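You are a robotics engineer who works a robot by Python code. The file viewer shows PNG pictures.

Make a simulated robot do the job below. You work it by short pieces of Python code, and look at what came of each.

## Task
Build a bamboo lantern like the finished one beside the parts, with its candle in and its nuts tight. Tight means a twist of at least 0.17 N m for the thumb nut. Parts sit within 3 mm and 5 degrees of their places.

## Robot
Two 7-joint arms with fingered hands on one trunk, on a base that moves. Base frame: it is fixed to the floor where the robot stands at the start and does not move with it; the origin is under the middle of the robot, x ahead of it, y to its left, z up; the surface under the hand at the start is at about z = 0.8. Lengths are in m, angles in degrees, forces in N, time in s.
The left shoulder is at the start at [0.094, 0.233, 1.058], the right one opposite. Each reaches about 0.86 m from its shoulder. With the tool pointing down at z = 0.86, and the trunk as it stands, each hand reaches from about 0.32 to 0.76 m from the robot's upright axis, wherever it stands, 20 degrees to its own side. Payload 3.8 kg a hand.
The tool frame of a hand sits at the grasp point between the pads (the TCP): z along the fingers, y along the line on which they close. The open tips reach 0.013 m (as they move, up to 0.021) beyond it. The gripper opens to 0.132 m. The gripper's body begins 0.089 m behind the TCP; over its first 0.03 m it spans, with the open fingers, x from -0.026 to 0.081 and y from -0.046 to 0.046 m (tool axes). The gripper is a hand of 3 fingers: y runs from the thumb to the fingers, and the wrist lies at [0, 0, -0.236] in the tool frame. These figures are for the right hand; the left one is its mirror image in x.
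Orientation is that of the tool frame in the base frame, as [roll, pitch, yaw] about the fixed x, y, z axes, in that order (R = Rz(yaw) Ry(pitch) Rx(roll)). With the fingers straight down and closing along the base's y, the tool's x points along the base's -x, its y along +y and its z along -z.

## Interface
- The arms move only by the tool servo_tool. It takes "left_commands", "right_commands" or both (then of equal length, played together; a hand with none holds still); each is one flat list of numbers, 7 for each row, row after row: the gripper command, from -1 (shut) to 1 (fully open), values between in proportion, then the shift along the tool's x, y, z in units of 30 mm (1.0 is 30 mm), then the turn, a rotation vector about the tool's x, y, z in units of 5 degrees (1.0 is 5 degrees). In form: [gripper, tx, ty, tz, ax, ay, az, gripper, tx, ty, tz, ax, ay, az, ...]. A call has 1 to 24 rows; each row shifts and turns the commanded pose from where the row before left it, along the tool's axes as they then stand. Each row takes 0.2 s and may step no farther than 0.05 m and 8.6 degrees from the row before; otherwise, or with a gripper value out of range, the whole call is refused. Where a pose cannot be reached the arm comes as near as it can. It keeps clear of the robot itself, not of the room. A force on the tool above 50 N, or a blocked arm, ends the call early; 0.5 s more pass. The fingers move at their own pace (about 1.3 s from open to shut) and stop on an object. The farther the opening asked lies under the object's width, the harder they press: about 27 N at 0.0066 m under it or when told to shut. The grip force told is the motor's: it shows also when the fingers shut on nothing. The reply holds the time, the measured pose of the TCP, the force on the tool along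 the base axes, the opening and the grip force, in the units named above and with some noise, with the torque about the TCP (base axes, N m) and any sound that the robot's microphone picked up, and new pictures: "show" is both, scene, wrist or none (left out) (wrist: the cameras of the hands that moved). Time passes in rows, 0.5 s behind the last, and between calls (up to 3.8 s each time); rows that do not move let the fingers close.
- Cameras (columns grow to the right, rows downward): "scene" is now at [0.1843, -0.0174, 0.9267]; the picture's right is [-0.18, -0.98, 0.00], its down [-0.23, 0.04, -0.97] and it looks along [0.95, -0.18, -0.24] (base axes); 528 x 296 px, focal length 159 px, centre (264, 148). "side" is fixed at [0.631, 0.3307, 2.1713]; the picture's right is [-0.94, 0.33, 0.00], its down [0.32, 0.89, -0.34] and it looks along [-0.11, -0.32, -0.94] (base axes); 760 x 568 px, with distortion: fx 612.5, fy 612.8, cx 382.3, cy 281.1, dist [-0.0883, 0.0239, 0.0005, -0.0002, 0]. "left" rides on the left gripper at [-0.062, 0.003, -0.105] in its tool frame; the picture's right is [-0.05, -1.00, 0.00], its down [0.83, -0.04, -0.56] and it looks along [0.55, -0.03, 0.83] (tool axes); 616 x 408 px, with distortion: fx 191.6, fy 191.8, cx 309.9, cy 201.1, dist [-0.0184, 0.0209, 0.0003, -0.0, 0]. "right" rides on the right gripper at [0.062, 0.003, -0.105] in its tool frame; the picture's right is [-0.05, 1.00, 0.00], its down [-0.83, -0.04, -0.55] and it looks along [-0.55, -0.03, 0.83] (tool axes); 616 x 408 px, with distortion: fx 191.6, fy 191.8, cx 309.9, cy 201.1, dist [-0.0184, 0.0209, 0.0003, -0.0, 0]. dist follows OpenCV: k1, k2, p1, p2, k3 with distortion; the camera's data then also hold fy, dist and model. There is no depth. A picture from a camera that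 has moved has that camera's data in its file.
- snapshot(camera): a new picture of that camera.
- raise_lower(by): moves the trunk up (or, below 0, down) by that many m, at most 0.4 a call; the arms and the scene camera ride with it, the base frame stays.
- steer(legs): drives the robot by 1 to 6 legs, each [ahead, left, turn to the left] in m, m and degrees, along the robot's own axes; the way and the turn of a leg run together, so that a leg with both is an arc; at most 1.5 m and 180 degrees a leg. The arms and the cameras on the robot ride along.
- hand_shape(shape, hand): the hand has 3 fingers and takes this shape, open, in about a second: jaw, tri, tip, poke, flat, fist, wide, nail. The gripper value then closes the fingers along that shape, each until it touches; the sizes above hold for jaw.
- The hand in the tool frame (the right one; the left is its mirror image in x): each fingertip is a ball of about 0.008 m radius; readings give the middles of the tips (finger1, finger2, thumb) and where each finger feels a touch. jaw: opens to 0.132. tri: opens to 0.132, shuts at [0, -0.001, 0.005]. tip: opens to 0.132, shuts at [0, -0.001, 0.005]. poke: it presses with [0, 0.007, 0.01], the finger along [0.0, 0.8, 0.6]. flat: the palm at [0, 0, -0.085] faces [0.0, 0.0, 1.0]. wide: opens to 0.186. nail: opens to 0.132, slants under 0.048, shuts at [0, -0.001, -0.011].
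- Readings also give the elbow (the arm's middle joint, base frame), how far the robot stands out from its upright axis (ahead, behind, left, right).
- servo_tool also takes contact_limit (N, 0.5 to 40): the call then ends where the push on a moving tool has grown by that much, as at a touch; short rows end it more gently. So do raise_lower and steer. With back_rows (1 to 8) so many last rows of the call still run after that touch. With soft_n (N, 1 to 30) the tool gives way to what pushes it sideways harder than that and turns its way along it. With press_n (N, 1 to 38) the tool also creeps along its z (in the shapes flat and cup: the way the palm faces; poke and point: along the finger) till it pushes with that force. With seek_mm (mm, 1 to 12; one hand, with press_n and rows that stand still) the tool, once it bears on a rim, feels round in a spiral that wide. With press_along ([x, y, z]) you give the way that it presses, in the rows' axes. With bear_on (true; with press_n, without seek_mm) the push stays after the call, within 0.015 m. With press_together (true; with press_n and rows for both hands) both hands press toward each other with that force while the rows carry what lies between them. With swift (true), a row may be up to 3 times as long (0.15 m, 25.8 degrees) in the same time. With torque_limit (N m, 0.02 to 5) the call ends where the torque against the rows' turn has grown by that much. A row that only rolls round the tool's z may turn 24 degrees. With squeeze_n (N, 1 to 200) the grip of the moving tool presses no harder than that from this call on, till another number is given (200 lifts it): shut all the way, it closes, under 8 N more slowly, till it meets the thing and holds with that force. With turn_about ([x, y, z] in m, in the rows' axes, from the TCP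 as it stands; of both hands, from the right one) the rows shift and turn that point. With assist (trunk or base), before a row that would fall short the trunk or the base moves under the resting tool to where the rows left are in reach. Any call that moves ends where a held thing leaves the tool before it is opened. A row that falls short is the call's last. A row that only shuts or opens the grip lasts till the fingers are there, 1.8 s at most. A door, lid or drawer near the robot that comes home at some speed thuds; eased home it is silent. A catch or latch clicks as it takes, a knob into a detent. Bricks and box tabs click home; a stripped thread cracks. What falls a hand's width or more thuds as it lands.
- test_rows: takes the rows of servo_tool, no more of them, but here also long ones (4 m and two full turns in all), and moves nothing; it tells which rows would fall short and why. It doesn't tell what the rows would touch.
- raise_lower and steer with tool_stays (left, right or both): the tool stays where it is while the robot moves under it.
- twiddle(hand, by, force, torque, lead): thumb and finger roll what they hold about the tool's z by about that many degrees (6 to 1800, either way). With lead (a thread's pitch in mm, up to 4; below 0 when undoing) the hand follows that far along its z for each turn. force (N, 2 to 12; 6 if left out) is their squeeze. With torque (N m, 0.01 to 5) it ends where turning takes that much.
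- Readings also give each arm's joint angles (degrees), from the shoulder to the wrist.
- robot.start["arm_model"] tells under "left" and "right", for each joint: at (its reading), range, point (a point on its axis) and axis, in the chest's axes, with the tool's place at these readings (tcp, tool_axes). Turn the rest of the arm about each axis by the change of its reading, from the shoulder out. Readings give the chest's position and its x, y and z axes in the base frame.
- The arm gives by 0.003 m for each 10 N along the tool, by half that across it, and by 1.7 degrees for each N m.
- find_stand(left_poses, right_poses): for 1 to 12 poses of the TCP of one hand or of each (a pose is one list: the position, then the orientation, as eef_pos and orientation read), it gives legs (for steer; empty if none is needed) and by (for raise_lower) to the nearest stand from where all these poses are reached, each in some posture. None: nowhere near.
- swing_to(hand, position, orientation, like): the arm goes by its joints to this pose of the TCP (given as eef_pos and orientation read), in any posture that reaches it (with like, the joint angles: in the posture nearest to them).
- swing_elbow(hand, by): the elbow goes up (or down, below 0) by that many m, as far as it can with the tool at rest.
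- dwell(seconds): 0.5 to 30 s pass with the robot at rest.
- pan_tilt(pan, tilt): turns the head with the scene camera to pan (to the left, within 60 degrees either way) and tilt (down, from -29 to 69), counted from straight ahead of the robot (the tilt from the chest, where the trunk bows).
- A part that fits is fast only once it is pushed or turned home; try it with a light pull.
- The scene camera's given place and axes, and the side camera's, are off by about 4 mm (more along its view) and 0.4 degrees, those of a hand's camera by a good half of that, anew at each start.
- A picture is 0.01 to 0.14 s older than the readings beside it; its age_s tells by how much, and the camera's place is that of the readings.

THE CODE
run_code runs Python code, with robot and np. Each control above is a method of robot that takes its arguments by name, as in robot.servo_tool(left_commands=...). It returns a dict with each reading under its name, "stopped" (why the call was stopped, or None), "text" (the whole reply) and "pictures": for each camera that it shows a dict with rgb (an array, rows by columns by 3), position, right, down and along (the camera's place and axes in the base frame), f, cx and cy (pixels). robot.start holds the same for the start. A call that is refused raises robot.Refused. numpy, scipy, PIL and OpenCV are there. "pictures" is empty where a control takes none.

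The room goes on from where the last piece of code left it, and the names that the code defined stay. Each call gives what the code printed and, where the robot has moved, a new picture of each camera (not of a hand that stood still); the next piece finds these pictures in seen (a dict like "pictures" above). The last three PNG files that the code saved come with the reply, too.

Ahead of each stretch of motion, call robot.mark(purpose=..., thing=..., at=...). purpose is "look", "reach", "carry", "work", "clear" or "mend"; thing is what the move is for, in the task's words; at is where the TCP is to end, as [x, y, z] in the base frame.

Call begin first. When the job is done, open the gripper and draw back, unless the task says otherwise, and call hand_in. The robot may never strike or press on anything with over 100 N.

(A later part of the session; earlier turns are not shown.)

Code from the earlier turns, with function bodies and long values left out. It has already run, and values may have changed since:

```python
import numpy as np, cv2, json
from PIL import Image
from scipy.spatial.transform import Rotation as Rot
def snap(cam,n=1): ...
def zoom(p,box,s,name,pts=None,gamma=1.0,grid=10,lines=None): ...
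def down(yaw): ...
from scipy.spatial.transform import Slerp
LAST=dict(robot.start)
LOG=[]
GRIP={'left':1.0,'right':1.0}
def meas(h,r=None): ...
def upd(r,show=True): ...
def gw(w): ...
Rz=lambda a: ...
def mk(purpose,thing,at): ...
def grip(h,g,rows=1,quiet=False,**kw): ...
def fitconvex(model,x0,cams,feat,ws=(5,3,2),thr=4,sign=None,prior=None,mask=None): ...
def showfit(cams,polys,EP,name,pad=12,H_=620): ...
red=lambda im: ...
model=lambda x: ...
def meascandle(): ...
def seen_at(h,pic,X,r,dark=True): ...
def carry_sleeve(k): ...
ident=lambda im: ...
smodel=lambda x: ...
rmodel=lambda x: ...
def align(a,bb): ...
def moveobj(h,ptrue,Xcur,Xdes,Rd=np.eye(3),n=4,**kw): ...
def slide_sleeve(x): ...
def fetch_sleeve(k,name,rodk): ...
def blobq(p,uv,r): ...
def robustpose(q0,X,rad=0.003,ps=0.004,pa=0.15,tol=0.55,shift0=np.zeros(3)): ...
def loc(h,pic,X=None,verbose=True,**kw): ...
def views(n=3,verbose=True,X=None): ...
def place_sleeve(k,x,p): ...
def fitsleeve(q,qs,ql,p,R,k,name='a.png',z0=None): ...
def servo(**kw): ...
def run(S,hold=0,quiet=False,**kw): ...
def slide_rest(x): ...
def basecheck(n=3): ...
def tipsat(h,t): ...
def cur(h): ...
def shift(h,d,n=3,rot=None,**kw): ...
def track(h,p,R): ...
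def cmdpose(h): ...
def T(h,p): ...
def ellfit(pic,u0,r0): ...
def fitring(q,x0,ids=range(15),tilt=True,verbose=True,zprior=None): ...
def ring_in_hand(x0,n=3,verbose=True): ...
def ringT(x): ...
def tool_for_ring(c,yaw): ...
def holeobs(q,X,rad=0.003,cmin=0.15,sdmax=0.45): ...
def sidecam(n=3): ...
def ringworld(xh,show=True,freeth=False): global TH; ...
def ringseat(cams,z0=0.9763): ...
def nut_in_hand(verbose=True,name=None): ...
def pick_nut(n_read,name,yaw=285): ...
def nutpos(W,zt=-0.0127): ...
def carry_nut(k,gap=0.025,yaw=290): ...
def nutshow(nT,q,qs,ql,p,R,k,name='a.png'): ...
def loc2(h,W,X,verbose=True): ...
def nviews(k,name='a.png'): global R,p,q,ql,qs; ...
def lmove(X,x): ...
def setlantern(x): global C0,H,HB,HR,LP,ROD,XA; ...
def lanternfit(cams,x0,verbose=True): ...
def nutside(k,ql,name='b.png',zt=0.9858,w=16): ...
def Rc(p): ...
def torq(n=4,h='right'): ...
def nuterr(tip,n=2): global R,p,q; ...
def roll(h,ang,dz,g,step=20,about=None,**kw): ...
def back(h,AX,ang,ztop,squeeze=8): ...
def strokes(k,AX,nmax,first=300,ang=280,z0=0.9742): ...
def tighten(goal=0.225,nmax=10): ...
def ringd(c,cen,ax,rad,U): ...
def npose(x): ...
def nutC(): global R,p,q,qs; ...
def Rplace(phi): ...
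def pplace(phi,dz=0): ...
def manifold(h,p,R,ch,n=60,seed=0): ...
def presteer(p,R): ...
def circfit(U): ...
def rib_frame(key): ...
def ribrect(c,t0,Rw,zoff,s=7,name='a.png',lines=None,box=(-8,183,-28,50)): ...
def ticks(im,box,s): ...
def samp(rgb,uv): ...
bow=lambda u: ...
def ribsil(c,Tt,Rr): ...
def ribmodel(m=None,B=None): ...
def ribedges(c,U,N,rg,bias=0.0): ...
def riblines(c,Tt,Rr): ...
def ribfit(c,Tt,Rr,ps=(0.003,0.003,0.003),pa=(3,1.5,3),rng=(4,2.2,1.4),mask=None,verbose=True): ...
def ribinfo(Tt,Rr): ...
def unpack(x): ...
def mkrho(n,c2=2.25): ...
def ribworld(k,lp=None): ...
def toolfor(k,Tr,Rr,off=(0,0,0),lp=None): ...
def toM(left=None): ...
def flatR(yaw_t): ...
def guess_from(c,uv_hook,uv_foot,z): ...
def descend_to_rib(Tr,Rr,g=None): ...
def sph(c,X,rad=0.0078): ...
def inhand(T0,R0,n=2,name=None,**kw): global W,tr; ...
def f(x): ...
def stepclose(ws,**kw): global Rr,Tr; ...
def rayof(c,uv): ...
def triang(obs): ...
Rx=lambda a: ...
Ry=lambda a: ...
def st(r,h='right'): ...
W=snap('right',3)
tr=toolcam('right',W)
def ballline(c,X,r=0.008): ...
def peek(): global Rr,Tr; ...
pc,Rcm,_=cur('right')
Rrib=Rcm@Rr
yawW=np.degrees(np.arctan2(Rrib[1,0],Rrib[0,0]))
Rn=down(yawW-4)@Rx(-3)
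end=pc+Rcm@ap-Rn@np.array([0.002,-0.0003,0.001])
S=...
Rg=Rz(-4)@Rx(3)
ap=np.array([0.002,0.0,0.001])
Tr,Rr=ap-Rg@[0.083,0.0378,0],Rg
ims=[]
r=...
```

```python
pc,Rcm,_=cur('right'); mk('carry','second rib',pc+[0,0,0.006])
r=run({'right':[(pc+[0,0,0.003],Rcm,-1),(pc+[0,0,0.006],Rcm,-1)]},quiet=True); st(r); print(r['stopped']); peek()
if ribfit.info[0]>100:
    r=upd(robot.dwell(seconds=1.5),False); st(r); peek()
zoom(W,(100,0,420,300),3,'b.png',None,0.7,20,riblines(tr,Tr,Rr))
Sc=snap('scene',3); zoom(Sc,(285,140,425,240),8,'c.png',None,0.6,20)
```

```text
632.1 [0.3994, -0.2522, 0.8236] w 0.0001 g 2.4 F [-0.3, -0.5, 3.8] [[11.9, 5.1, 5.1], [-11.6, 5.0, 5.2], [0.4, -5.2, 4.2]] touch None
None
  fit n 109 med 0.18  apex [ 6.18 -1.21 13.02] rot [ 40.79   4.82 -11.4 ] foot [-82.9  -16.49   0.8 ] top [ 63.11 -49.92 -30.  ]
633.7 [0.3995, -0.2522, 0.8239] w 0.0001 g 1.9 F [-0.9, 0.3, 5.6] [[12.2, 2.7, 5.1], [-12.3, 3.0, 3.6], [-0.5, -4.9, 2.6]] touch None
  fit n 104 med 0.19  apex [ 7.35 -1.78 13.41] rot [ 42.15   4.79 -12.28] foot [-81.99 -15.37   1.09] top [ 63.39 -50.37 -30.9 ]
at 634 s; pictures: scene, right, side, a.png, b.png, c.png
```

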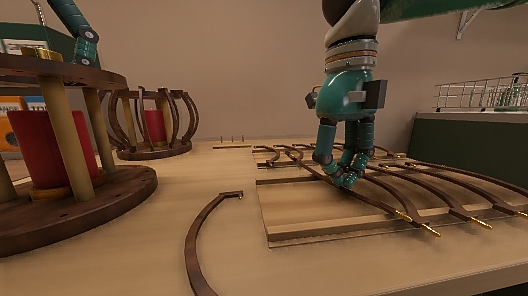

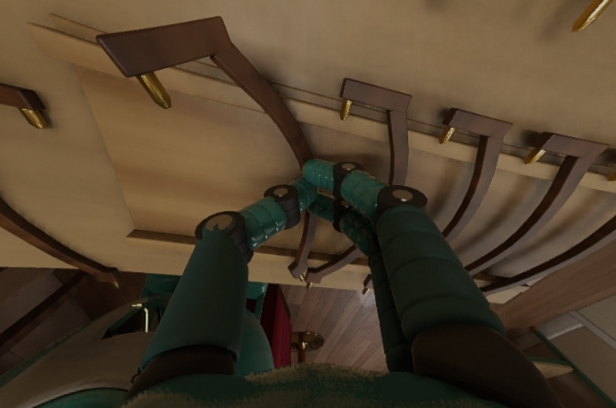

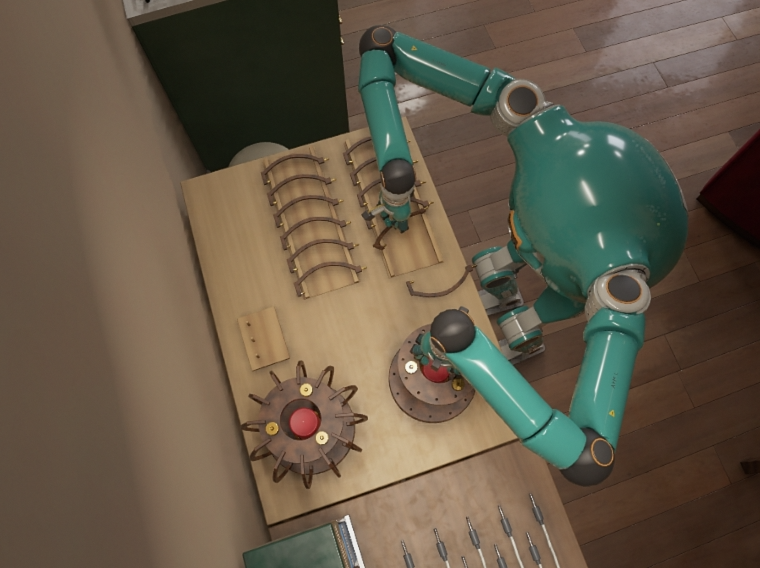

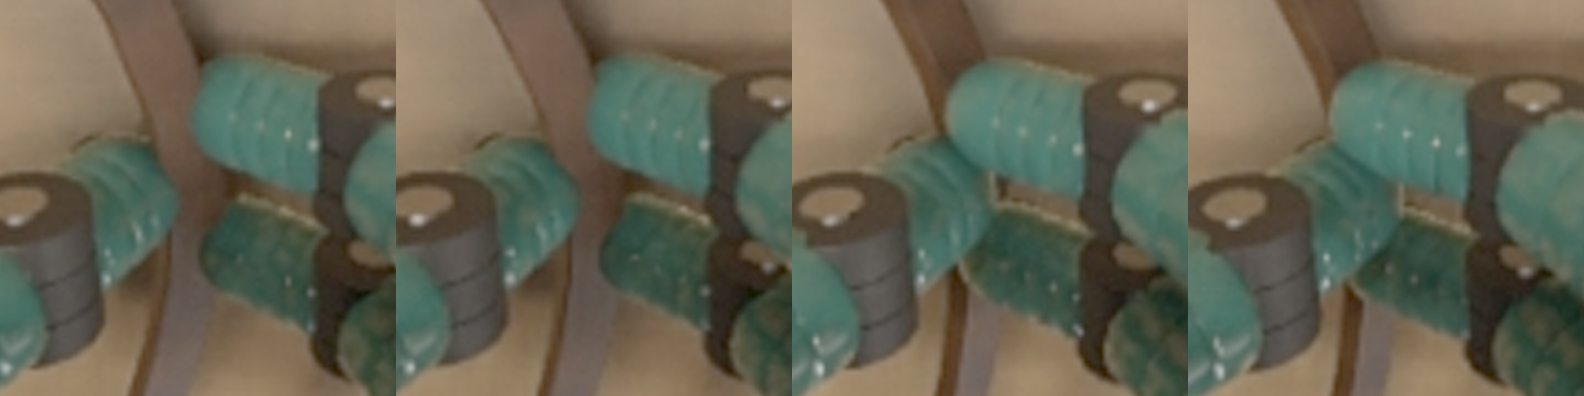

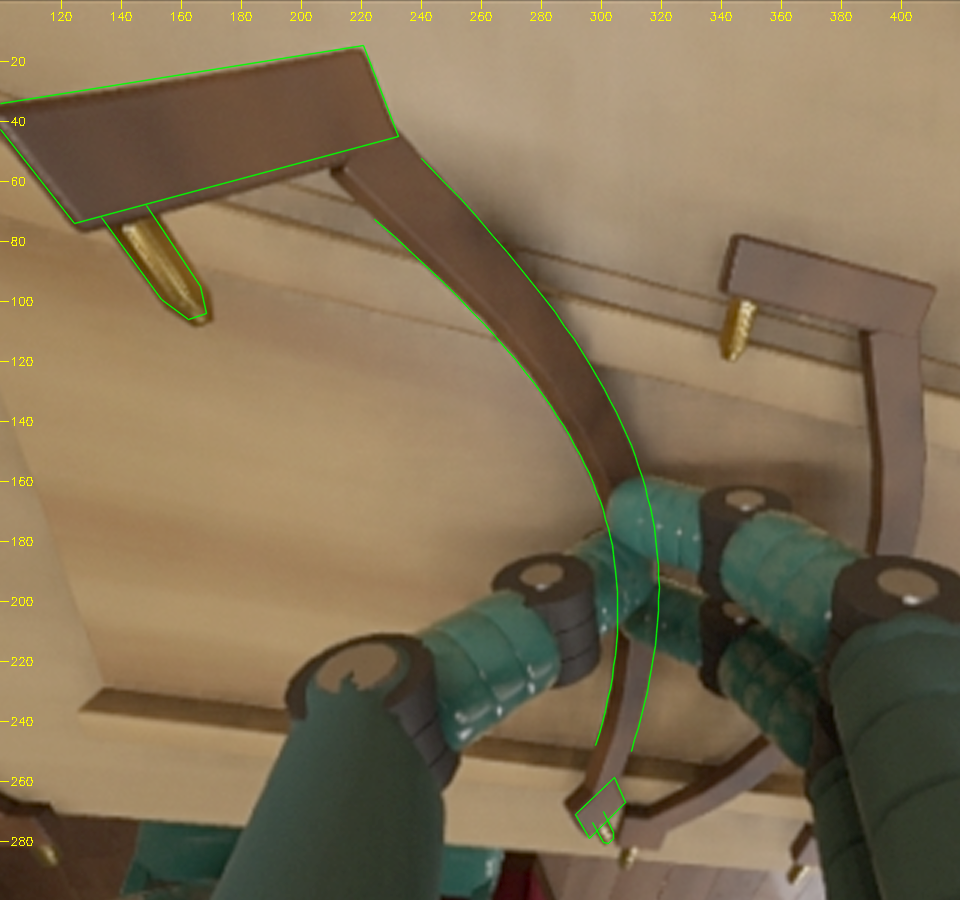

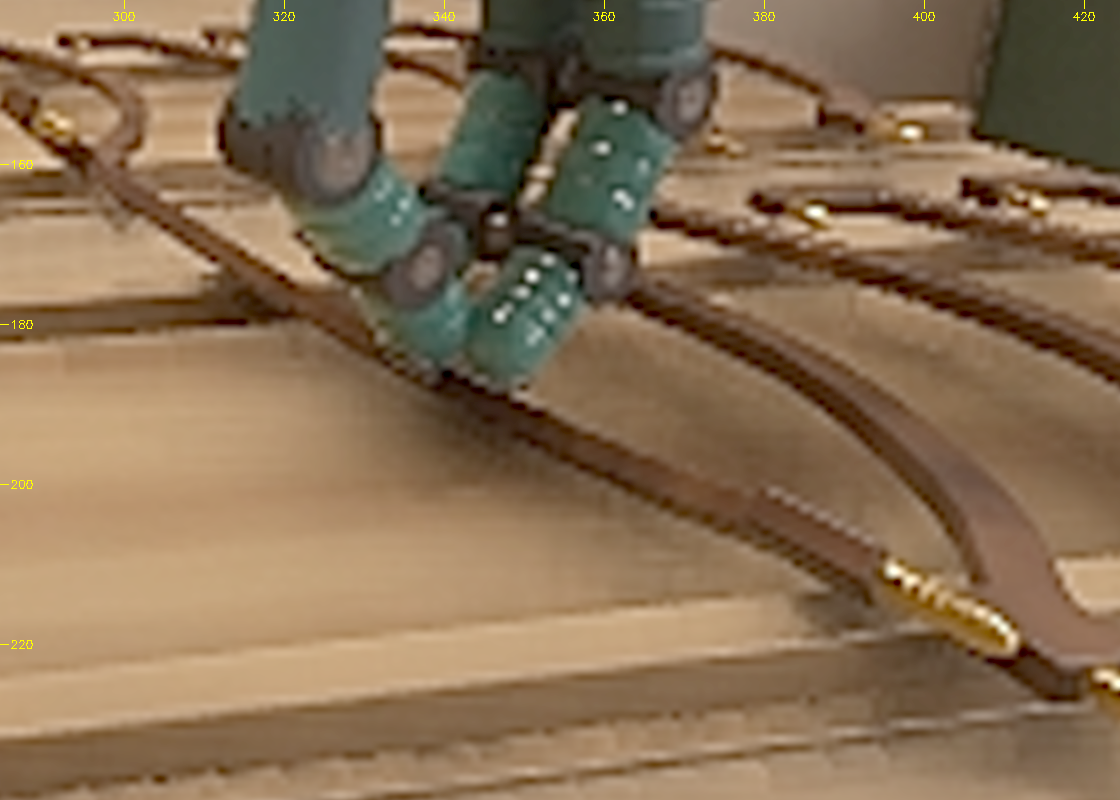

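```python
for i in (196,197,201,207,208,209):
    r=LOG[i]; print(i,'\n'.join(l for l in r['text'].split('\n') if l.startswith('right') or l.startswith('sound') or 'stopped' in l or 'left the' in l or 'lost' in l or 'slip' in l)); print()
for i in list(range(14,18))+list(range(25,30))+list(range(50,54))+list(range(78,83)):
    r=LOG[i]
    if 'right_fingertips' in r: print(i,end=' '); st(r)
print(LAST['text'])
```

```text
196 right_eef_pos: [0.3892, -0.1871, 0.822]
right_orientation: [-180.0, 0.1, -2.2]
right_ft_force: [0.4, -0.1, -0.1]
right_mean force: [0.01, -0.02, 0.13]
right_torque: [0.02, -0.01, 0.0]
right_gripper_width: 0.0045
right_finger_force: 19.9
right_shape: jaw
right_fingertips: [[0.0121, 0.0075, 0.005], [-0.0119, 0.0081, 0.0046], [0.0003, -0.0127, 0.0046]]
right_touch: [[0.0105, 0.0018, 0.0055], [-0.0097, 0.0032, 0.0057], [0.0011, -0.0049, 0.0037]]
right_joint angles: [119.8, 63.4, -85.8, 129.6, -85.6, 78.3, 4.2]
right_elbow: [0.3697, -0.4796, 1.1189]
right joints allow a turn about the tool's z of: [170.0, -170.0]

197 right_eef_pos: [0.3876, -0.1852, 0.8415]
right_orientation: [-180.0, 0.0, -2.2]
right_ft_force: [0.0, -0.1, 0.6]
right_torque: [0.02, 0.0, 0.0]
right_gripper_width: 0.056
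right_finger_force: 19.9
right_shape: jaw
right_fingertips: [[0.0115, -0.0055, 0.0011], [-0.0123, -0.0049, 0.0012], [-0.0001, 0.0046, -0.001]]
right_joint angles: [121.1, 63.9, -83.6, 129.4, -82.9, 80.2, 3.8]
right_elbow: [0.3677, -0.4795, 1.1263]
right joints allow a turn about the tool's z of: [170.0, -170.0]
stopped in row 3 (right hand): the held thing left the tool; the commanded pose is now the measured one

201 right_eef_pos: [0.395, -0.1645, 0.8212]
right_orientation: [-180.0, -0.1, 18.8]
right_ft_force: [-0.6, -0.2, 4.9]
right_mean force: [-0.05, -0.01, 0.7]
right_torque: [0.04, -0.03, -0.01]
right_gripper_width: 0.0047
right_finger_force: 6.5
right_shape: jaw
right_fingertips: [[0.0122, 0.0042, 0.0028], [-0.0121, 0.0045, 0.0024], [0.0003, -0.0037, 0.0]]
right_joint angles: [117.9, 58.6, -83.9, 126.0, -86.6, 79.7, -15.7]
right_elbow: [0.3845, -0.4584, 1.1064]
right joints allow a turn about the tool's z of: [190.0, -150.0]

207 right_eef_pos: [0.3998, -0.163, 0.8225]
right_orientation: [180.0, 0.0, 23.2]
right_ft_force: [-0.8, 0.2, 5.0]
right_mean force: [-0.25, 0.09, 0.85]
right_torque: [0.06, -0.02, 0.0]
right_gripper_width: 0.0001
right_finger_force: 5.2
right_shape: jaw
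right_fingertips: [[0.0113, 0.0044, 0.0046], [-0.0125, 0.0047, 0.0039], [-0.0005, -0.0045, 0.0029]]
right_joint angles: [117.7, 58.5, -83.6, 125.2, -86.5, 80.0, -20.8]
right_elbow: [0.3808, -0.4564, 1.1092]
right joints allow a turn about the tool's z of: [190.0, -150.0]

208 right_eef_pos: [0.4, -0.1632, 0.822]
right_orientation: [180.0, 0.1, 23.1]
right_ft_force: [0.8, -0.1, 2.7]
right_mean force: [0.07, 0.11, 2.33]
right_torque: [-0.03, 0.03, 0.01]
right_gripper_width: 0.0001
right_finger_force: 3.0
right_shape: jaw
right_fingertips: [[0.0119, 0.0024, 0.0045], [-0.0126, 0.0035, 0.0041], [-0.0003, -0.0026, 0.0022]]
right_joint angles: [117.7, 58.5, -83.7, 125.1, -86.5, 80.0, -20.8]
right_elbow: [0.3808, -0.4564, 1.1092]

209 right_eef_pos: [0.4, -0.1633, 0.822]
right_orientation: [180.0, 0.1, 23.1]
right_ft_force: [-0.8, -1.2, 7.8]
right_mean force: [0.07, 0.02, 2.43]
right_torque: [0.05, -0.04, 0.01]
right_gripper_width: 0.0001
right_finger_force: 4.1
right_shape: jaw
right_fingertips: [[0.0123, 0.002, 0.0038], [-0.0117, 0.0015, 0.0037], [0.0, -0.0017, 0.0029]]
right_joint angles: [117.7, 58.5, -83.7, 125.1, -86.5, 80.0, -20.8]
right_elbow: [0.3808, -0.4564, 1.1092]

14 40.1 [0.6745, -0.0992, 0.8945] w 0.0756 g 0.0 F [-0.5, 0.9, -0.3] [[12.5, 45.4, 4.1], [-11.8, 46.4, 5.9], [-0.5, -47.0, 3.7]] touch None
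15 41.6 [0.6744, -0.0992, 0.8949] w 0.052 g 17.7 F [-0.8, 0.3, 0.0] [[13.0, 30.2, 5.2], [-12.0, 33.0, 5.1], [0.3, -37.6, 4.2]] touch [[7.6, 24.2, 4.9], [-10.8, 26.4, 4.4], [-1.3, -29.9, 4.2]]
16 43.2 [0.6696, -0.0986, 0.944] w 0.0495 g 20.3 F [0.2, 0.0, -2.5] [[11.4, 29.4, 4.6], [-11.6, 31.5, 4.7], [0.9, -34.9, 4.5]] touch [[9.2, 25.3, 5.2], [-10.9, 26.3, 5.0], [-0.3, -29.8, 4.1]]
17 47.5 [0.4703, 0.1153, 1.0623] w 0.0495 g 19.9 F [-0.4, 0.1, -2.5] [[11.4, 29.4, 4.6], [-11.6, 31.5, 4.7], [0.9, -34.9, 4.5]] touch [[9.3, 24.0, 4.3], [-11.3, 27.6, 4.4], [-1.9, -30.2, 3.9]]
25 62.9 [0.8011, -0.1268, 0.9422] w 0.0032 g 4.9 F [-0.7, -0.7, -0.8] [[11.6, 7.1, 4.9], [-11.5, 12.3, 6.5], [0.0, -13.1, 3.7]] touch [[6.1, 3.1, 4.8], [-7.8, 6.9, 5.6], [-1.0, -5.8, 4.2]]
26 64.8 [0.8029, -0.1278, 0.9836] w 0.0036 g 5.1 F [-0.1, 0.3, -0.4] [[11.6, 7.1, 4.9], [-11.5, 12.3, 6.5], [0.0, -13.1, 3.7]] touch [[5.8, 3.9, 4.9], [-7.7, 7.3, 5.9], [-1.2, -6.3, 5.0]]
27 69.7 [0.4398, 0.1594, 1.1325] w 0.0043 g 4.7 F [0.6, -0.6, 0.2] [[11.8, 7.6, 5.1], [-11.5, 12.3, 6.5], [-0.5, -11.7, 4.1]] touch [[6.1, 5.3, 5.5], [-7.7, 7.4, 6.2], [0.5, -4.8, 3.9]]
28 70.9 [0.4404, 0.1633, 1.125] w 0.0043 g 4.7 F [0.4, 0.6, -0.1] [[11.8, 7.6, 5.1], [-11.5, 12.3, 6.5], [-0.5, -11.7, 4.1]] touch [[7.0, 5.3, 5.3], [-8.0, 7.2, 7.0], [0.2, -5.0, 3.7]]
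29 72.3 [0.4406, 0.1619, 1.109] w 0.0043 g 5.0 F [1.1, -0.7, 0.0] [[11.8, 7.6, 5.1], [-11.5, 12.3, 6.5], [-0.5, -11.7, 4.1]] touch [[5.8, 4.8, 4.8], [-8.9, 6.2, 5.8], [-0.4, -4.4, 4.8]]
50 109.4 [0.8007, -0.0479, 0.9417] w 0.0071 g 3.9 F [-0.7, 1.0, 0.4] [[11.5, 6.1, 5.2], [-11.8, 14.9, 5.1], [0.1, -13.1, 3.3]] touch [None, [-9.0, 8.5, 5.4], [-3.8, -4.9, 4.1]]
51 110.9 [0.8003, -0.0471, 0.9781] w 0.0055 g 5.1 F [-0.1, 0.2, -0.5] [[12.3, 5.1, 4.0], [-11.8, 14.9, 5.1], [-0.1, -10.7, 4.2]] touch [[4.3, 3.9, 4.6], [-8.6, 8.7, 5.3], [-2.9, -3.9, 3.7]]
52 115.1 [0.4417, 0.063, 1.1331] w 0.0042 g 6.9 F [0.2, -0.1, -0.5] [[12.0, 4.6, 3.6], [-12.3, 14.6, 4.6], [-0.1, -10.7, 4.2]] touch [[3.8, 3.5, 4.3], [-8.8, 9.0, 5.1], [-3.0, -3.8, 3.4]]
53 116.6 [0.4427, 0.0673, 1.1258] w 0.0038 g 6.7 F [0.4, -0.2, 0.4] [[11.9, 4.5, 5.0], [-12.3, 14.6, 4.6], [-0.1, -10.7, 4.2]] touch [[4.0, 3.6, 5.0], [-9.3, 8.9, 5.1], [-2.7, -3.6, 3.6]]
78 164.8 [0.7664, -0.1149, 0.8085] w 0.0367 g 0.0 F [0.0, 0.7, -0.7] [[11.1, 25.6, -11.1], [-11.5, 26.3, -11.3], [0.3, -27.1, -11.5]] touch None
79 165.9 [0.7667, -0.1146, 0.8049] w 0.0367 g 0.1 F [0.0, 0.1, 1.0] [[11.1, 25.6, -11.1], [-11.5, 26.3, -11.3], [0.3, -27.1, -11.5]] touch [[12.2, 22.1, -3.2], None, None]
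80 167.4 [0.7661, -0.1138, 0.8042] w 0.0174 g 8.3 F [0.0, 0.6, 1.6] [[12.2, 14.9, -11.9], [-11.9, 12.6, -12.0], [0.2, -19.3, -12.2]] touch [[10.0, 10.9, -9.3], [-8.3, 8.1, -7.6], [2.1, -13.5, -11.5]]
81 168.6 [0.767, -0.1138, 0.8357] w 0.0148 g 8.4 F [0.6, -0.5, -0.4] [[11.3, 14.8, -10.1], [-12.3, 12.7, -11.3], [0.5, -19.5, -11.6]] touch [[8.5, 10.6, -9.5], [-6.8, 7.9, -7.3], [3.1, -11.4, -10.7]]
82 173.5 [0.4389, 0.1626, 1.0094] w 0.0149 g 7.7 F [0.7, -0.6, 0.5] [[11.8, 14.7, -10.6], [-12.3, 12.7, -11.3], [0.5, -19.5, -11.6]] touch [[9.6, 9.6, -9.6], [-6.8, 7.9, -6.2], [1.6, -12.8, -11.0]]
clock: 633.7
left_eef_pos: [0.4433, 0.1316, 0.9767]
left_orientation: [-180.0, -0.1, 40.8]
left_ft_force: [0.4, 0.0, 0.9]
left_mean force: [0.26, 0.46, -0.04]
left_torque: [0.01, 0.02, 0.03]
left_gripper_width: 0.0353
left_finger_force: 0.0
left_shape: jaw
left_fingertips: [[-0.012, 0.0261, 0.0053], [0.0118, 0.0259, 0.005], [-0.0002, -0.0271, 0.004]]
left_joint angles: [120.0, 79.5, -63.6, 115.6, -69.2, 101.1, -162.5]
left_elbow: [0.3041, 0.388, 1.1444]
right_eef_pos: [0.3995, -0.2522, 0.8239]
right_orientation: [177.3, 0.0, 14.2]
right_ft_force: [-0.9, 0.3, 5.6]
right_mean force: [-0.16, -0.31, 2.88]
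right_torque: [0.0, -0.02, 0.0]
right_gripper_width: 0.0001
right_finger_force: 1.9
right_shape: jaw
right_fingertips: [[0.0122, 0.0027, 0.0051], [-0.0123, 0.003, 0.0036], [-0.0005, -0.0049, 0.0026]]
right_joint angles: [112.4, 73.5, -79.8, 131.5, -87.5, 83.8, -20.7]
right_elbow: [0.3329, -0.5318, 1.1031]
trunk travel left (down, up): [-0.355, 0.127]
robot x, y, heading: [0.0008, -0.0777, 0.4]
stands out: [0.498, 0.28, 0.53, 0.52]
chest position: [0.0498, -0.0811, 1.0532]
chest axes: [[0.8775, 0.0029, -0.4796], [-0.0033, 1.0, -0.0001], [0.4796, 0.0017, 0.8775]]
head pan, tilt: [-10.6, 13.7]
at 634 s; pictures: none, as the robot has not moved
```

```python
pc,Rcm,_=cur('right'); mk('mend','second rib',pc+[0,0,0.012])
S={'right':[(pc+[0,0,0.003],Rcm,-1),(pc+[0,0,0.006],Rcm,-1),(pc+[0,0,0.009],Rcm,-1),(pc+[0,0,0.012],Rcm,gw(0.008)),(pc+[0,0,0.013],Rcm,gw(0.020)),(pc+[0,0,0.013],Rcm,gw(0.020))]}
r=run(S,quiet=True); st(r); print(r['stopped'])
Rg=Rz(-14)@Rx(3); ap=np.array([0.007,-0.001,0.020])
Tr,Rr=inhand(ap-Rg@[0.083,0.0378,0],Rg,2,None,pa=(4,2,5),rng=(14,10,6,4,2.2,1.4),ps=(0.006,0.006,0.003))
zoom(W,(100,0,420,300),3,'b.png',None,0.7,20,riblines(tr,Tr,Rr))
```

```text
635.2 [0.4003, -0.253, 0.8376] w 0.0194 g 0.0 F [-0.4, -0.5, 0.4] [[12.0, 18.2, 4.6], [-11.7, 18.3, 4.2], [0.0, -19.3, 4.2]] touch None
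None
  fit n 53 med 0.38  apex [ 9.18 -2.58 30.15] rot [ -0.14  -0.47 -17.45] foot [-81.33 -13.75  29.49] top [ 59.82 -72.58  30.8 ]
at 635 s; pictures: scene, right, side, b.png
```

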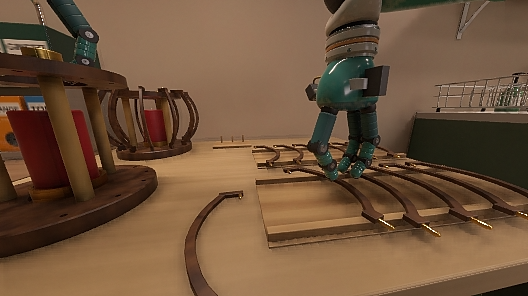

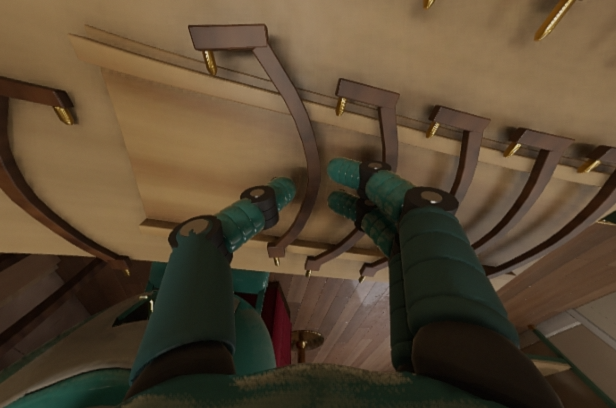

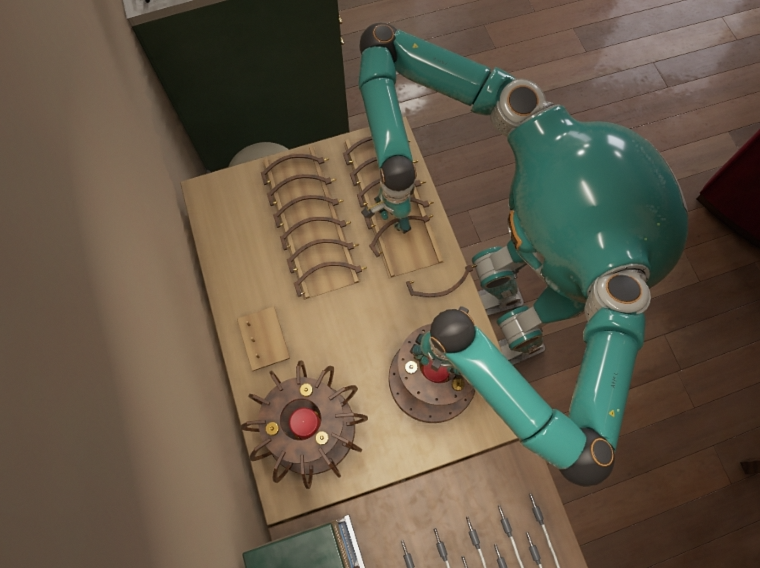

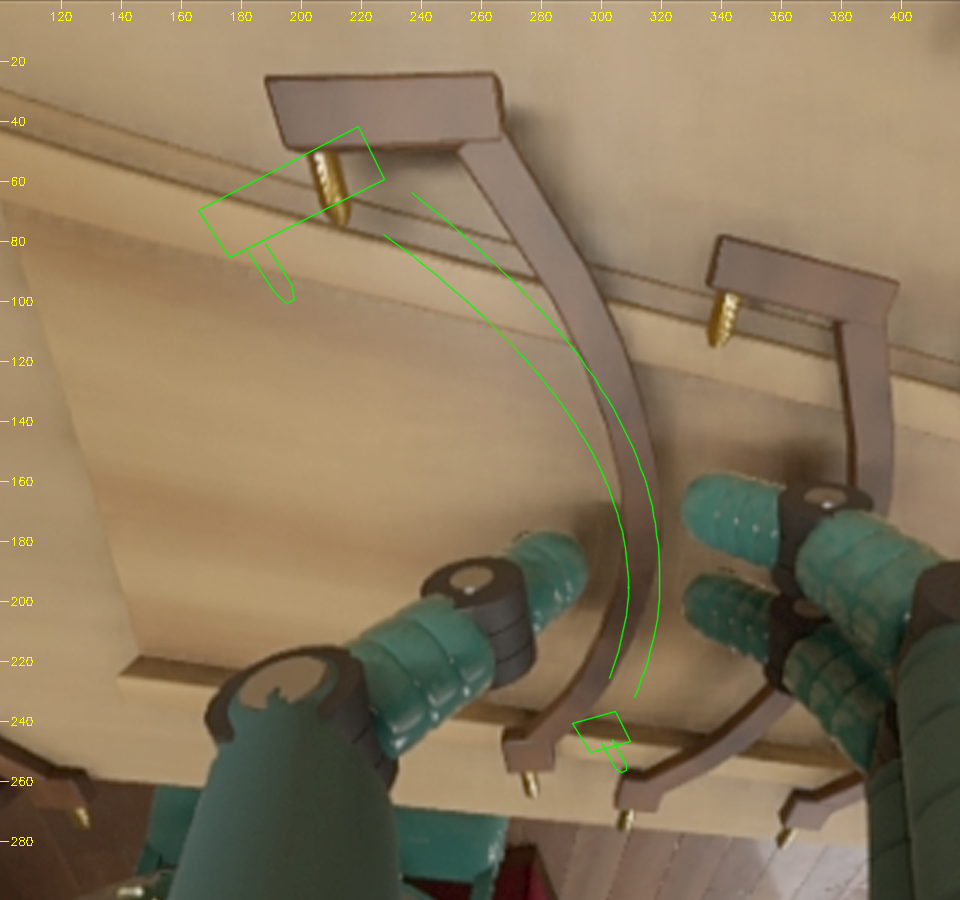

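```python
Rg=Rz(0)@Rx(3); ap=np.array([0.007,0.000,0.020])
Tr,Rr=inhand(ap-Rg@[0.083,0.0378,0],Rg,2,None,pa=(4,2,5),rng=(14,10,6,4,2.2,1.4),ps=(0.006,0.006,0.003))
assert ribfit.info[0]>120
pc,Rcm,_=cur('right'); Rrib=Rcm@Rr; yawW=np.degrees(np.arctan2(Rrib[1,0],Rrib[0,0])); Rn=down(yawW)@Rx(-2); ap=Tr+Rr@[0.083,0.0378,0]
end=pc+Rcm@ap-Rn@np.array([0.0,0.001,0.002]); print(yawW,pc,end,meas('right')[0])
mk('mend','second rib',end)
e2=end+Rn@[0,-0.009,0]
S={'right':[(np.r_[end[:2],z],Rn,GRIP['right']) for z in (pc[2]-0.004,0.826,0.821,0.8193)]+[(np.r_[(end+(e2-end)*k/4)[:2],0.8193],Rn,GRIP['right']) for k in range(1,5)]}
r=run(S,quiet=True); st(r)
Rg=Rx(2); ap=np.array([0.0,0.006,0.002]); Tr,Rr=ap-Rg@[0.083,0.0378,0],Rg
ims=[]; peek()
zoom(W,(100,0,420,300),3,'b.png',None,0.7,20,riblines(tr,Tr,Rr)); zoom(W,(270,145,360,235),11,'c.png',None,0.55,10)
```

```text
fit n 135 med 0.16  apex [ 3.11  0.91 20.11] rot [ 1.96 -0.2   0.98] foot [-79.23 -38.28  18.5 ] top [ 73.28 -49.47  18.61]
13.140911867878508 [ 0.3994 -0.2521  0.837 ] [ 0.4026 -0.2522  0.8189] [ 0.4003 -0.253   0.8376]
637.3 [0.4006, -0.2443, 0.8202] w 0.0198 g 0.1 F [-0.4, -0.5, 0.0] [[12.0, 18.2, 4.6], [-11.7, 18.3, 4.2], [0.0, -19.3, 4.2]] touch None
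  fit n 132 med 0.20  apex [1.03 6.22 3.14] rot [ 1.81 -0.01  0.06] foot [-81.93 -31.64   1.93] top [ 70.38 -45.29   1.53]
at 637 s; pictures: scene, right, side, a.png, b.png, c.png
```

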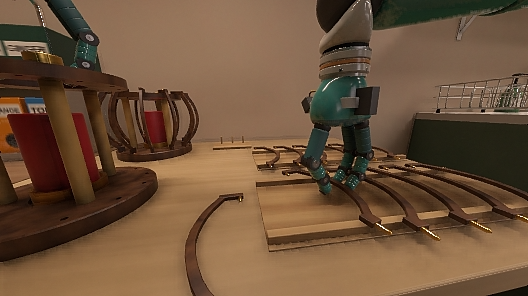

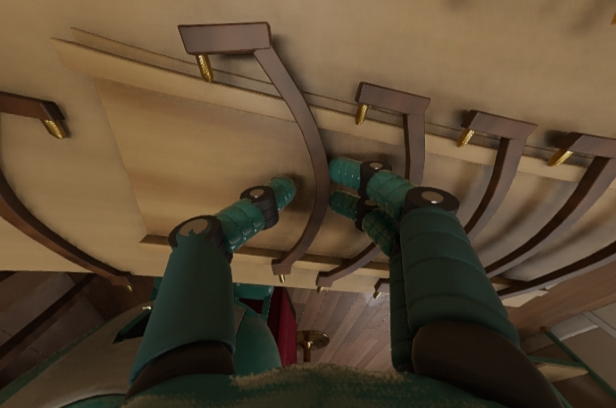

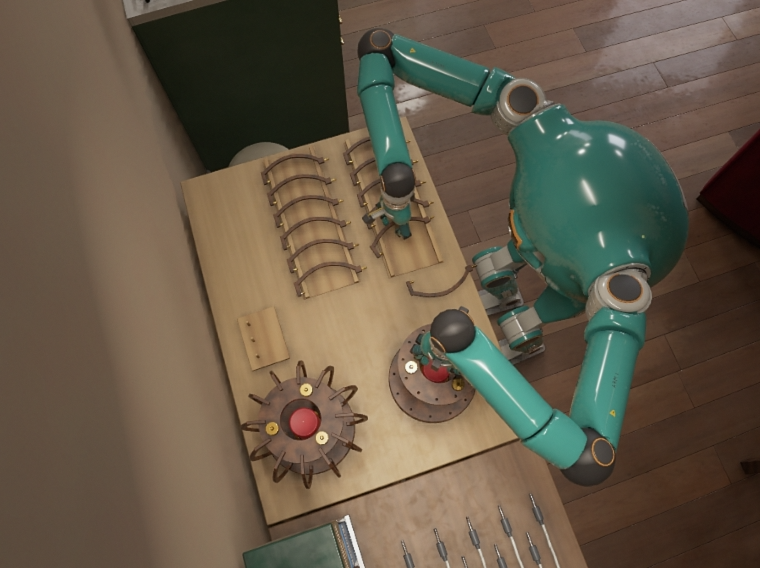

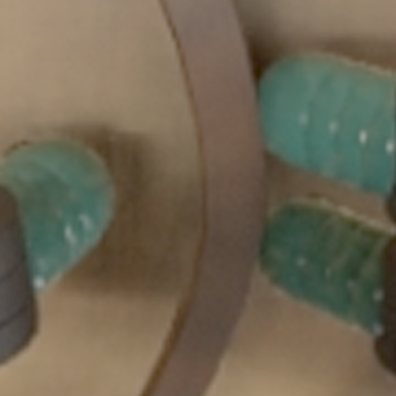

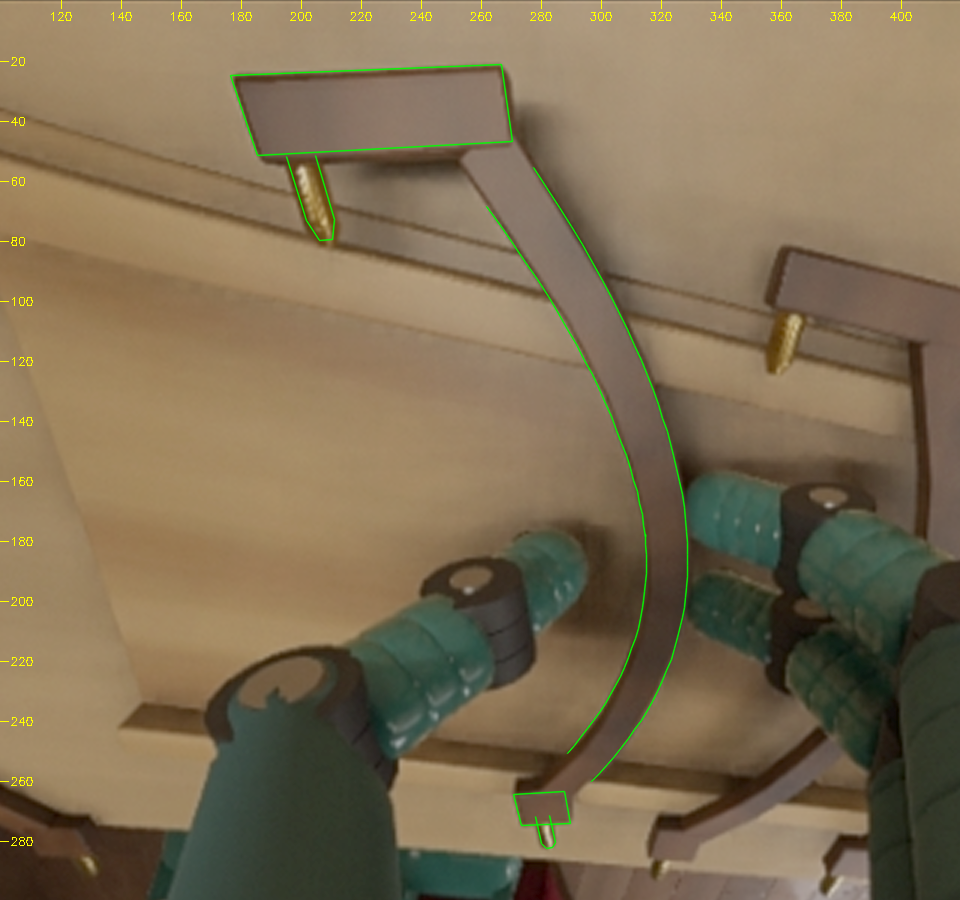

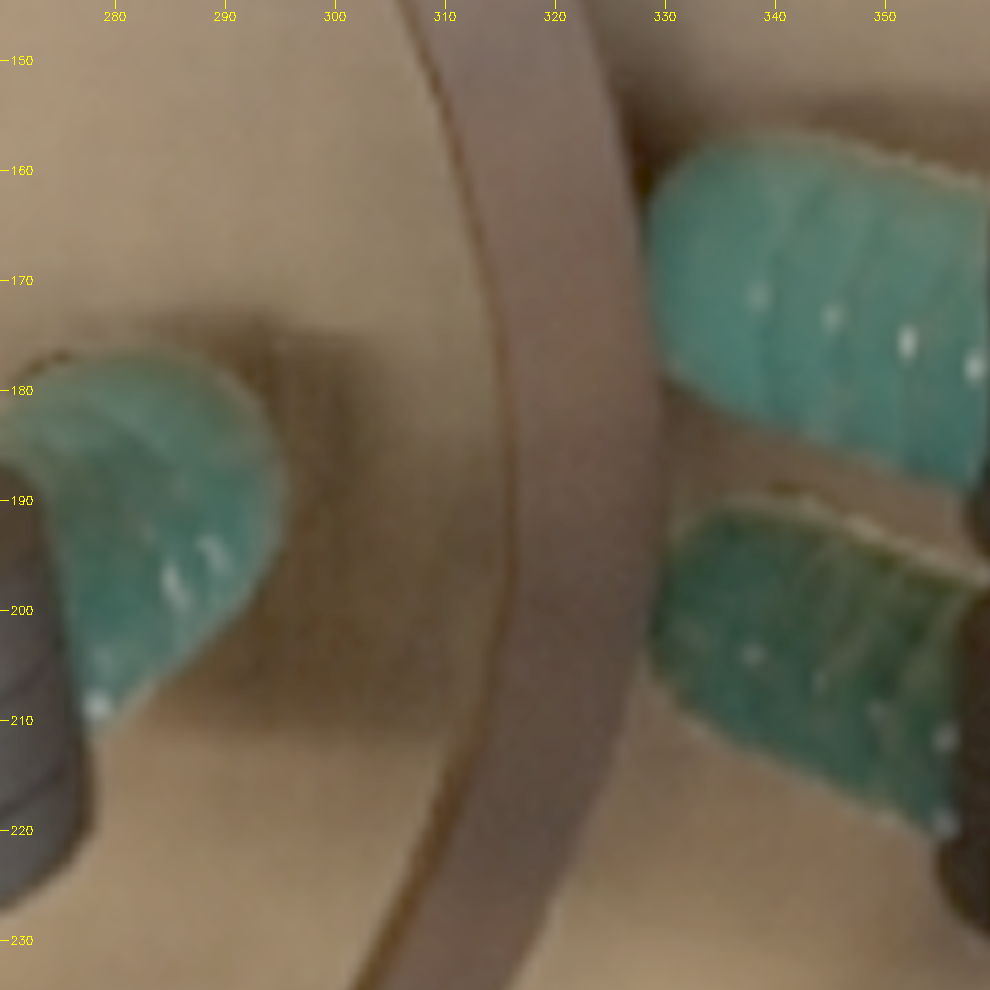

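```python
pc,Rcm,_=cur('right'); ap=Tr+Rr@[0.083,0.0378,0]; end=pc+Rcm@(ap-np.array([0.0,0.0,0.0024])); mk('reach','second rib',end)
gs=[0.017,0.014,0.011,0.008,0.005]
S={'right':[(pc+(end-pc)*min(1,(k+1)/3),Rcm,gw(g_)) for k,g_ in enumerate(gs)]}
r=run(S,quiet=True,squeeze_n=1.5); st(r)
Rg=Rx(2); ap=np.array([0.0,0.0,0.0024]); Tr,Rr=ap-Rg@[0.083,0.0378,0],Rg
ims=[]; peek()
r=upd(robot.dwell(seconds=1.0),False); st(r); peek(); print(r['right_mean force'])
r=upd(robot.dwell(seconds=1.0),False); st(r); peek(); print(r['right_mean force'])
zoom(W,(100,0,420,300),3,'b.png',None,0.7,20,riblines(tr,Tr,Rr)); zoom(W,(270,145,360,235),11,'c.png',None,0.55,10)
```

```text
639.1 [0.4027, -0.2492, 0.8186] w 0.0056 g 1.4 F [-0.1, 0.0, 1.5] [[11.6, 11.3, 4.8], [-11.9, 10.7, 5.2], [0.1, -13.1, 4.1]] touch None
  fit n 129 med 0.24  apex [ 0.03 -0.25  1.33] rot [2.12 0.17 0.03] foot [-82.95 -38.07   0.17] top [ 69.36 -51.77  -0.78]
640.1 [0.4026, -0.2492, 0.8189] w 0.0065 g 1.4 F [-0.7, 0.2, 0.8] [[11.8, 10.3, 5.0], [-12.2, 10.5, 5.5], [-0.9, -11.6, 3.3]] touch None
  fit n 127 med 0.21  apex [ 1.91 -0.61  1.17] rot [ 1.91  0.3  -1.42] foot [-82.   -36.33   0.38] top [ 69.91 -53.87  -0.94]
[-0.17, 0.18, 0.49]
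641.1 [0.4025, -0.2492, 0.8189] w 0.0065 g 1.3 F [-0.2, 0.0, 0.1] [[11.8, 10.3, 5.0], [-12.2, 10.5, 5.5], [-0.9, -11.6, 3.3]] touch None
  fit n 129 med 0.24  apex [ 3.25 -0.64  0.93] rot [ 1.66  0.36 -1.82] foot [-80.91 -35.79   0.41] top [ 70.87 -54.38  -1.02]
[0.0, 0.01, 0.54]
at 641 s; pictures: scene, right, side, a.png, b.png, c.png
```

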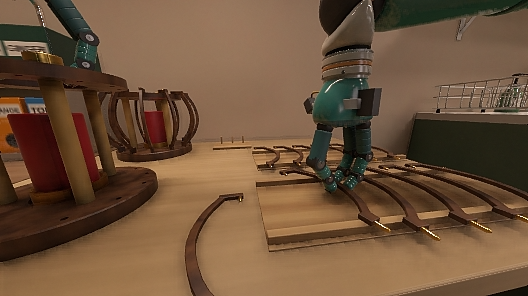

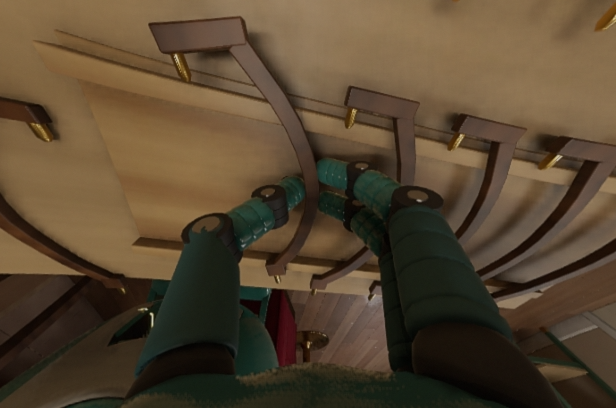

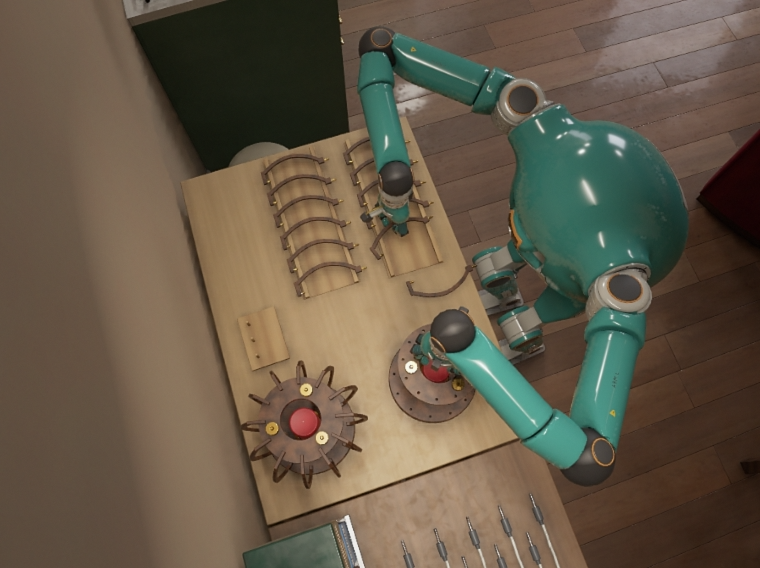

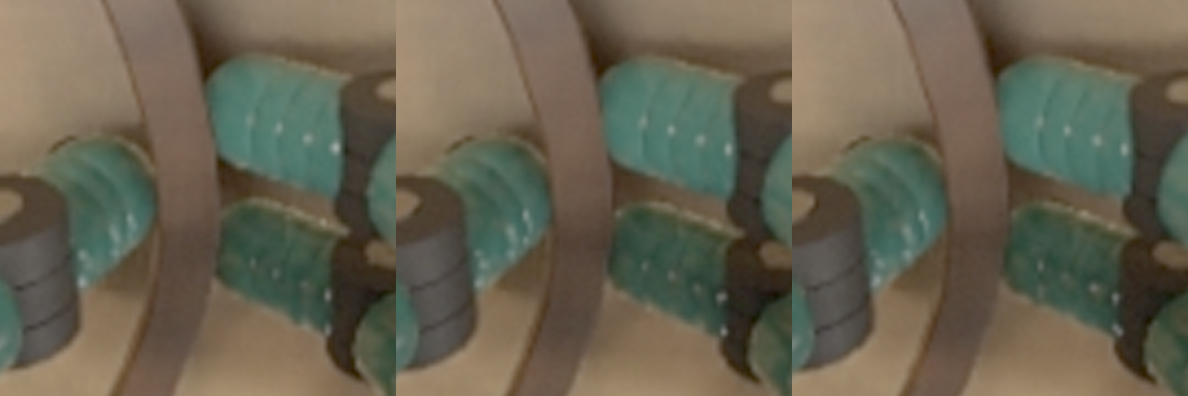

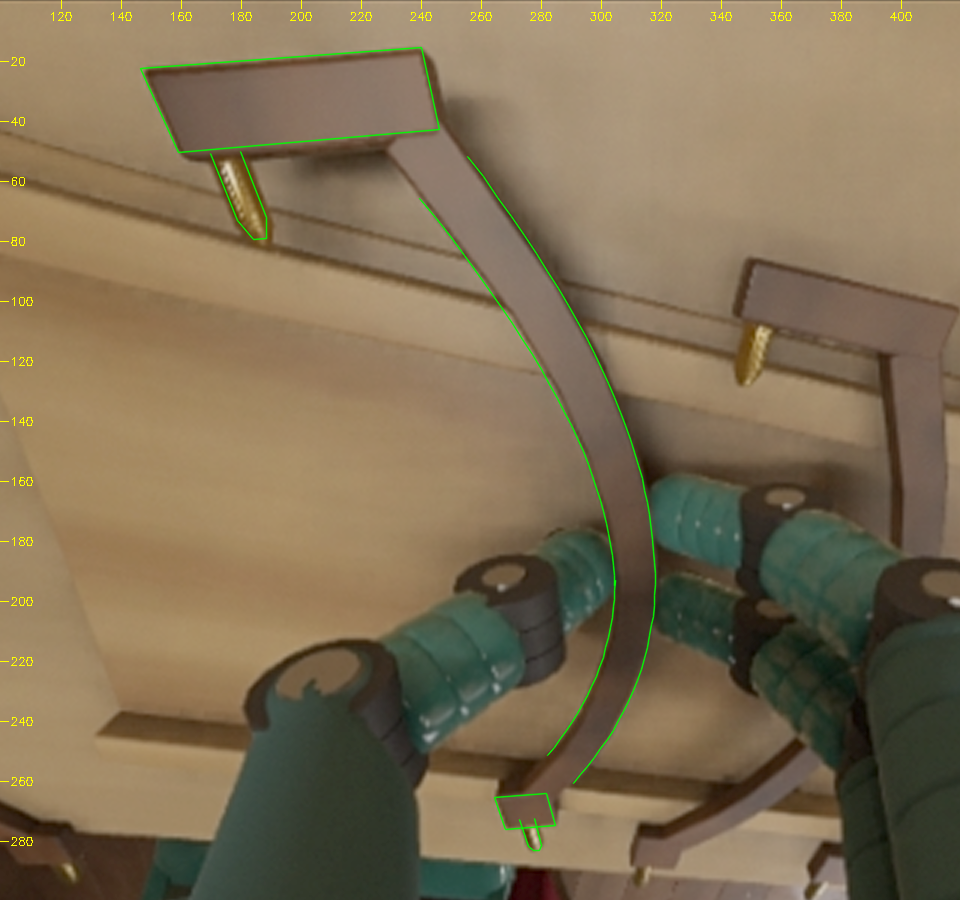

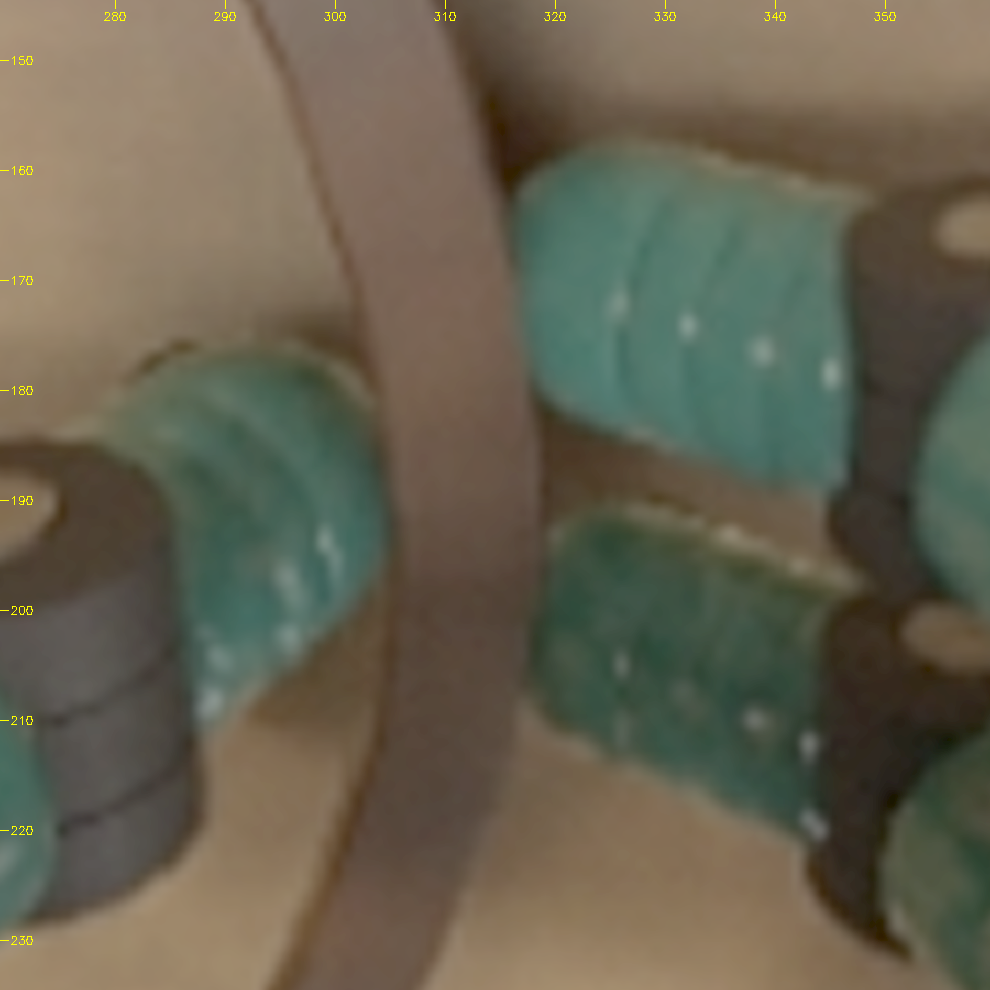

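```python
pc,Rcm,_=cur('right'); mk('carry','second rib',pc+[0,0,0.006]); g_=GRIP['right']
r=run({'right':[(pc+[0,0,0.003],Rcm,g_),(pc+[0,0,0.006],Rcm,g_)]},quiet=True); st(r); print(r['stopped']); peek()
r=upd(robot.dwell(seconds=1.0),False); st(r); peek(); print(r['right_mean force'])
zoom(W,(100,0,420,300),3,'b.png',None,0.7,20,riblines(tr,Tr,Rr))
Sc=snap('scene',3); zoom(Sc,(285,140,425,240),8,'c.png',None,0.6,20)
```

```text
641.8 [0.4023, -0.2497, 0.826] w 0.0064 g 2.1 F [0.2, -0.2, 0.5] [[11.8, 10.3, 5.0], [-12.2, 10.5, 5.5], [-0.9, -11.6, 3.3]] touch None
None
  fit n 125 med 0.19  apex [ 3.93 -0.97  7.3 ] rot [ 2.03  0.29 -2.14] foot [-80.43 -35.63   6.45] top [ 71.25 -55.08   5.08]
642.8 [0.4023, -0.2497, 0.8257] w 0.0062 g 1.6 F [0.8, 0.1, -0.9] [[11.8, 10.3, 5.0], [-12.2, 10.5, 5.5], [-0.9, -11.6, 3.3]] touch None
  fit n 117 med 0.18  apex [ 4.17 -1.29  9.39] rot [15.68  2.99 -4.46] foot [-81.64 -31.79   4.42] top [ 68.84 -55.65  -8.74]
[0.14, -0.02, 0.2]
at 643 s; pictures: scene, right, side, a.png, b.png, c.png
```

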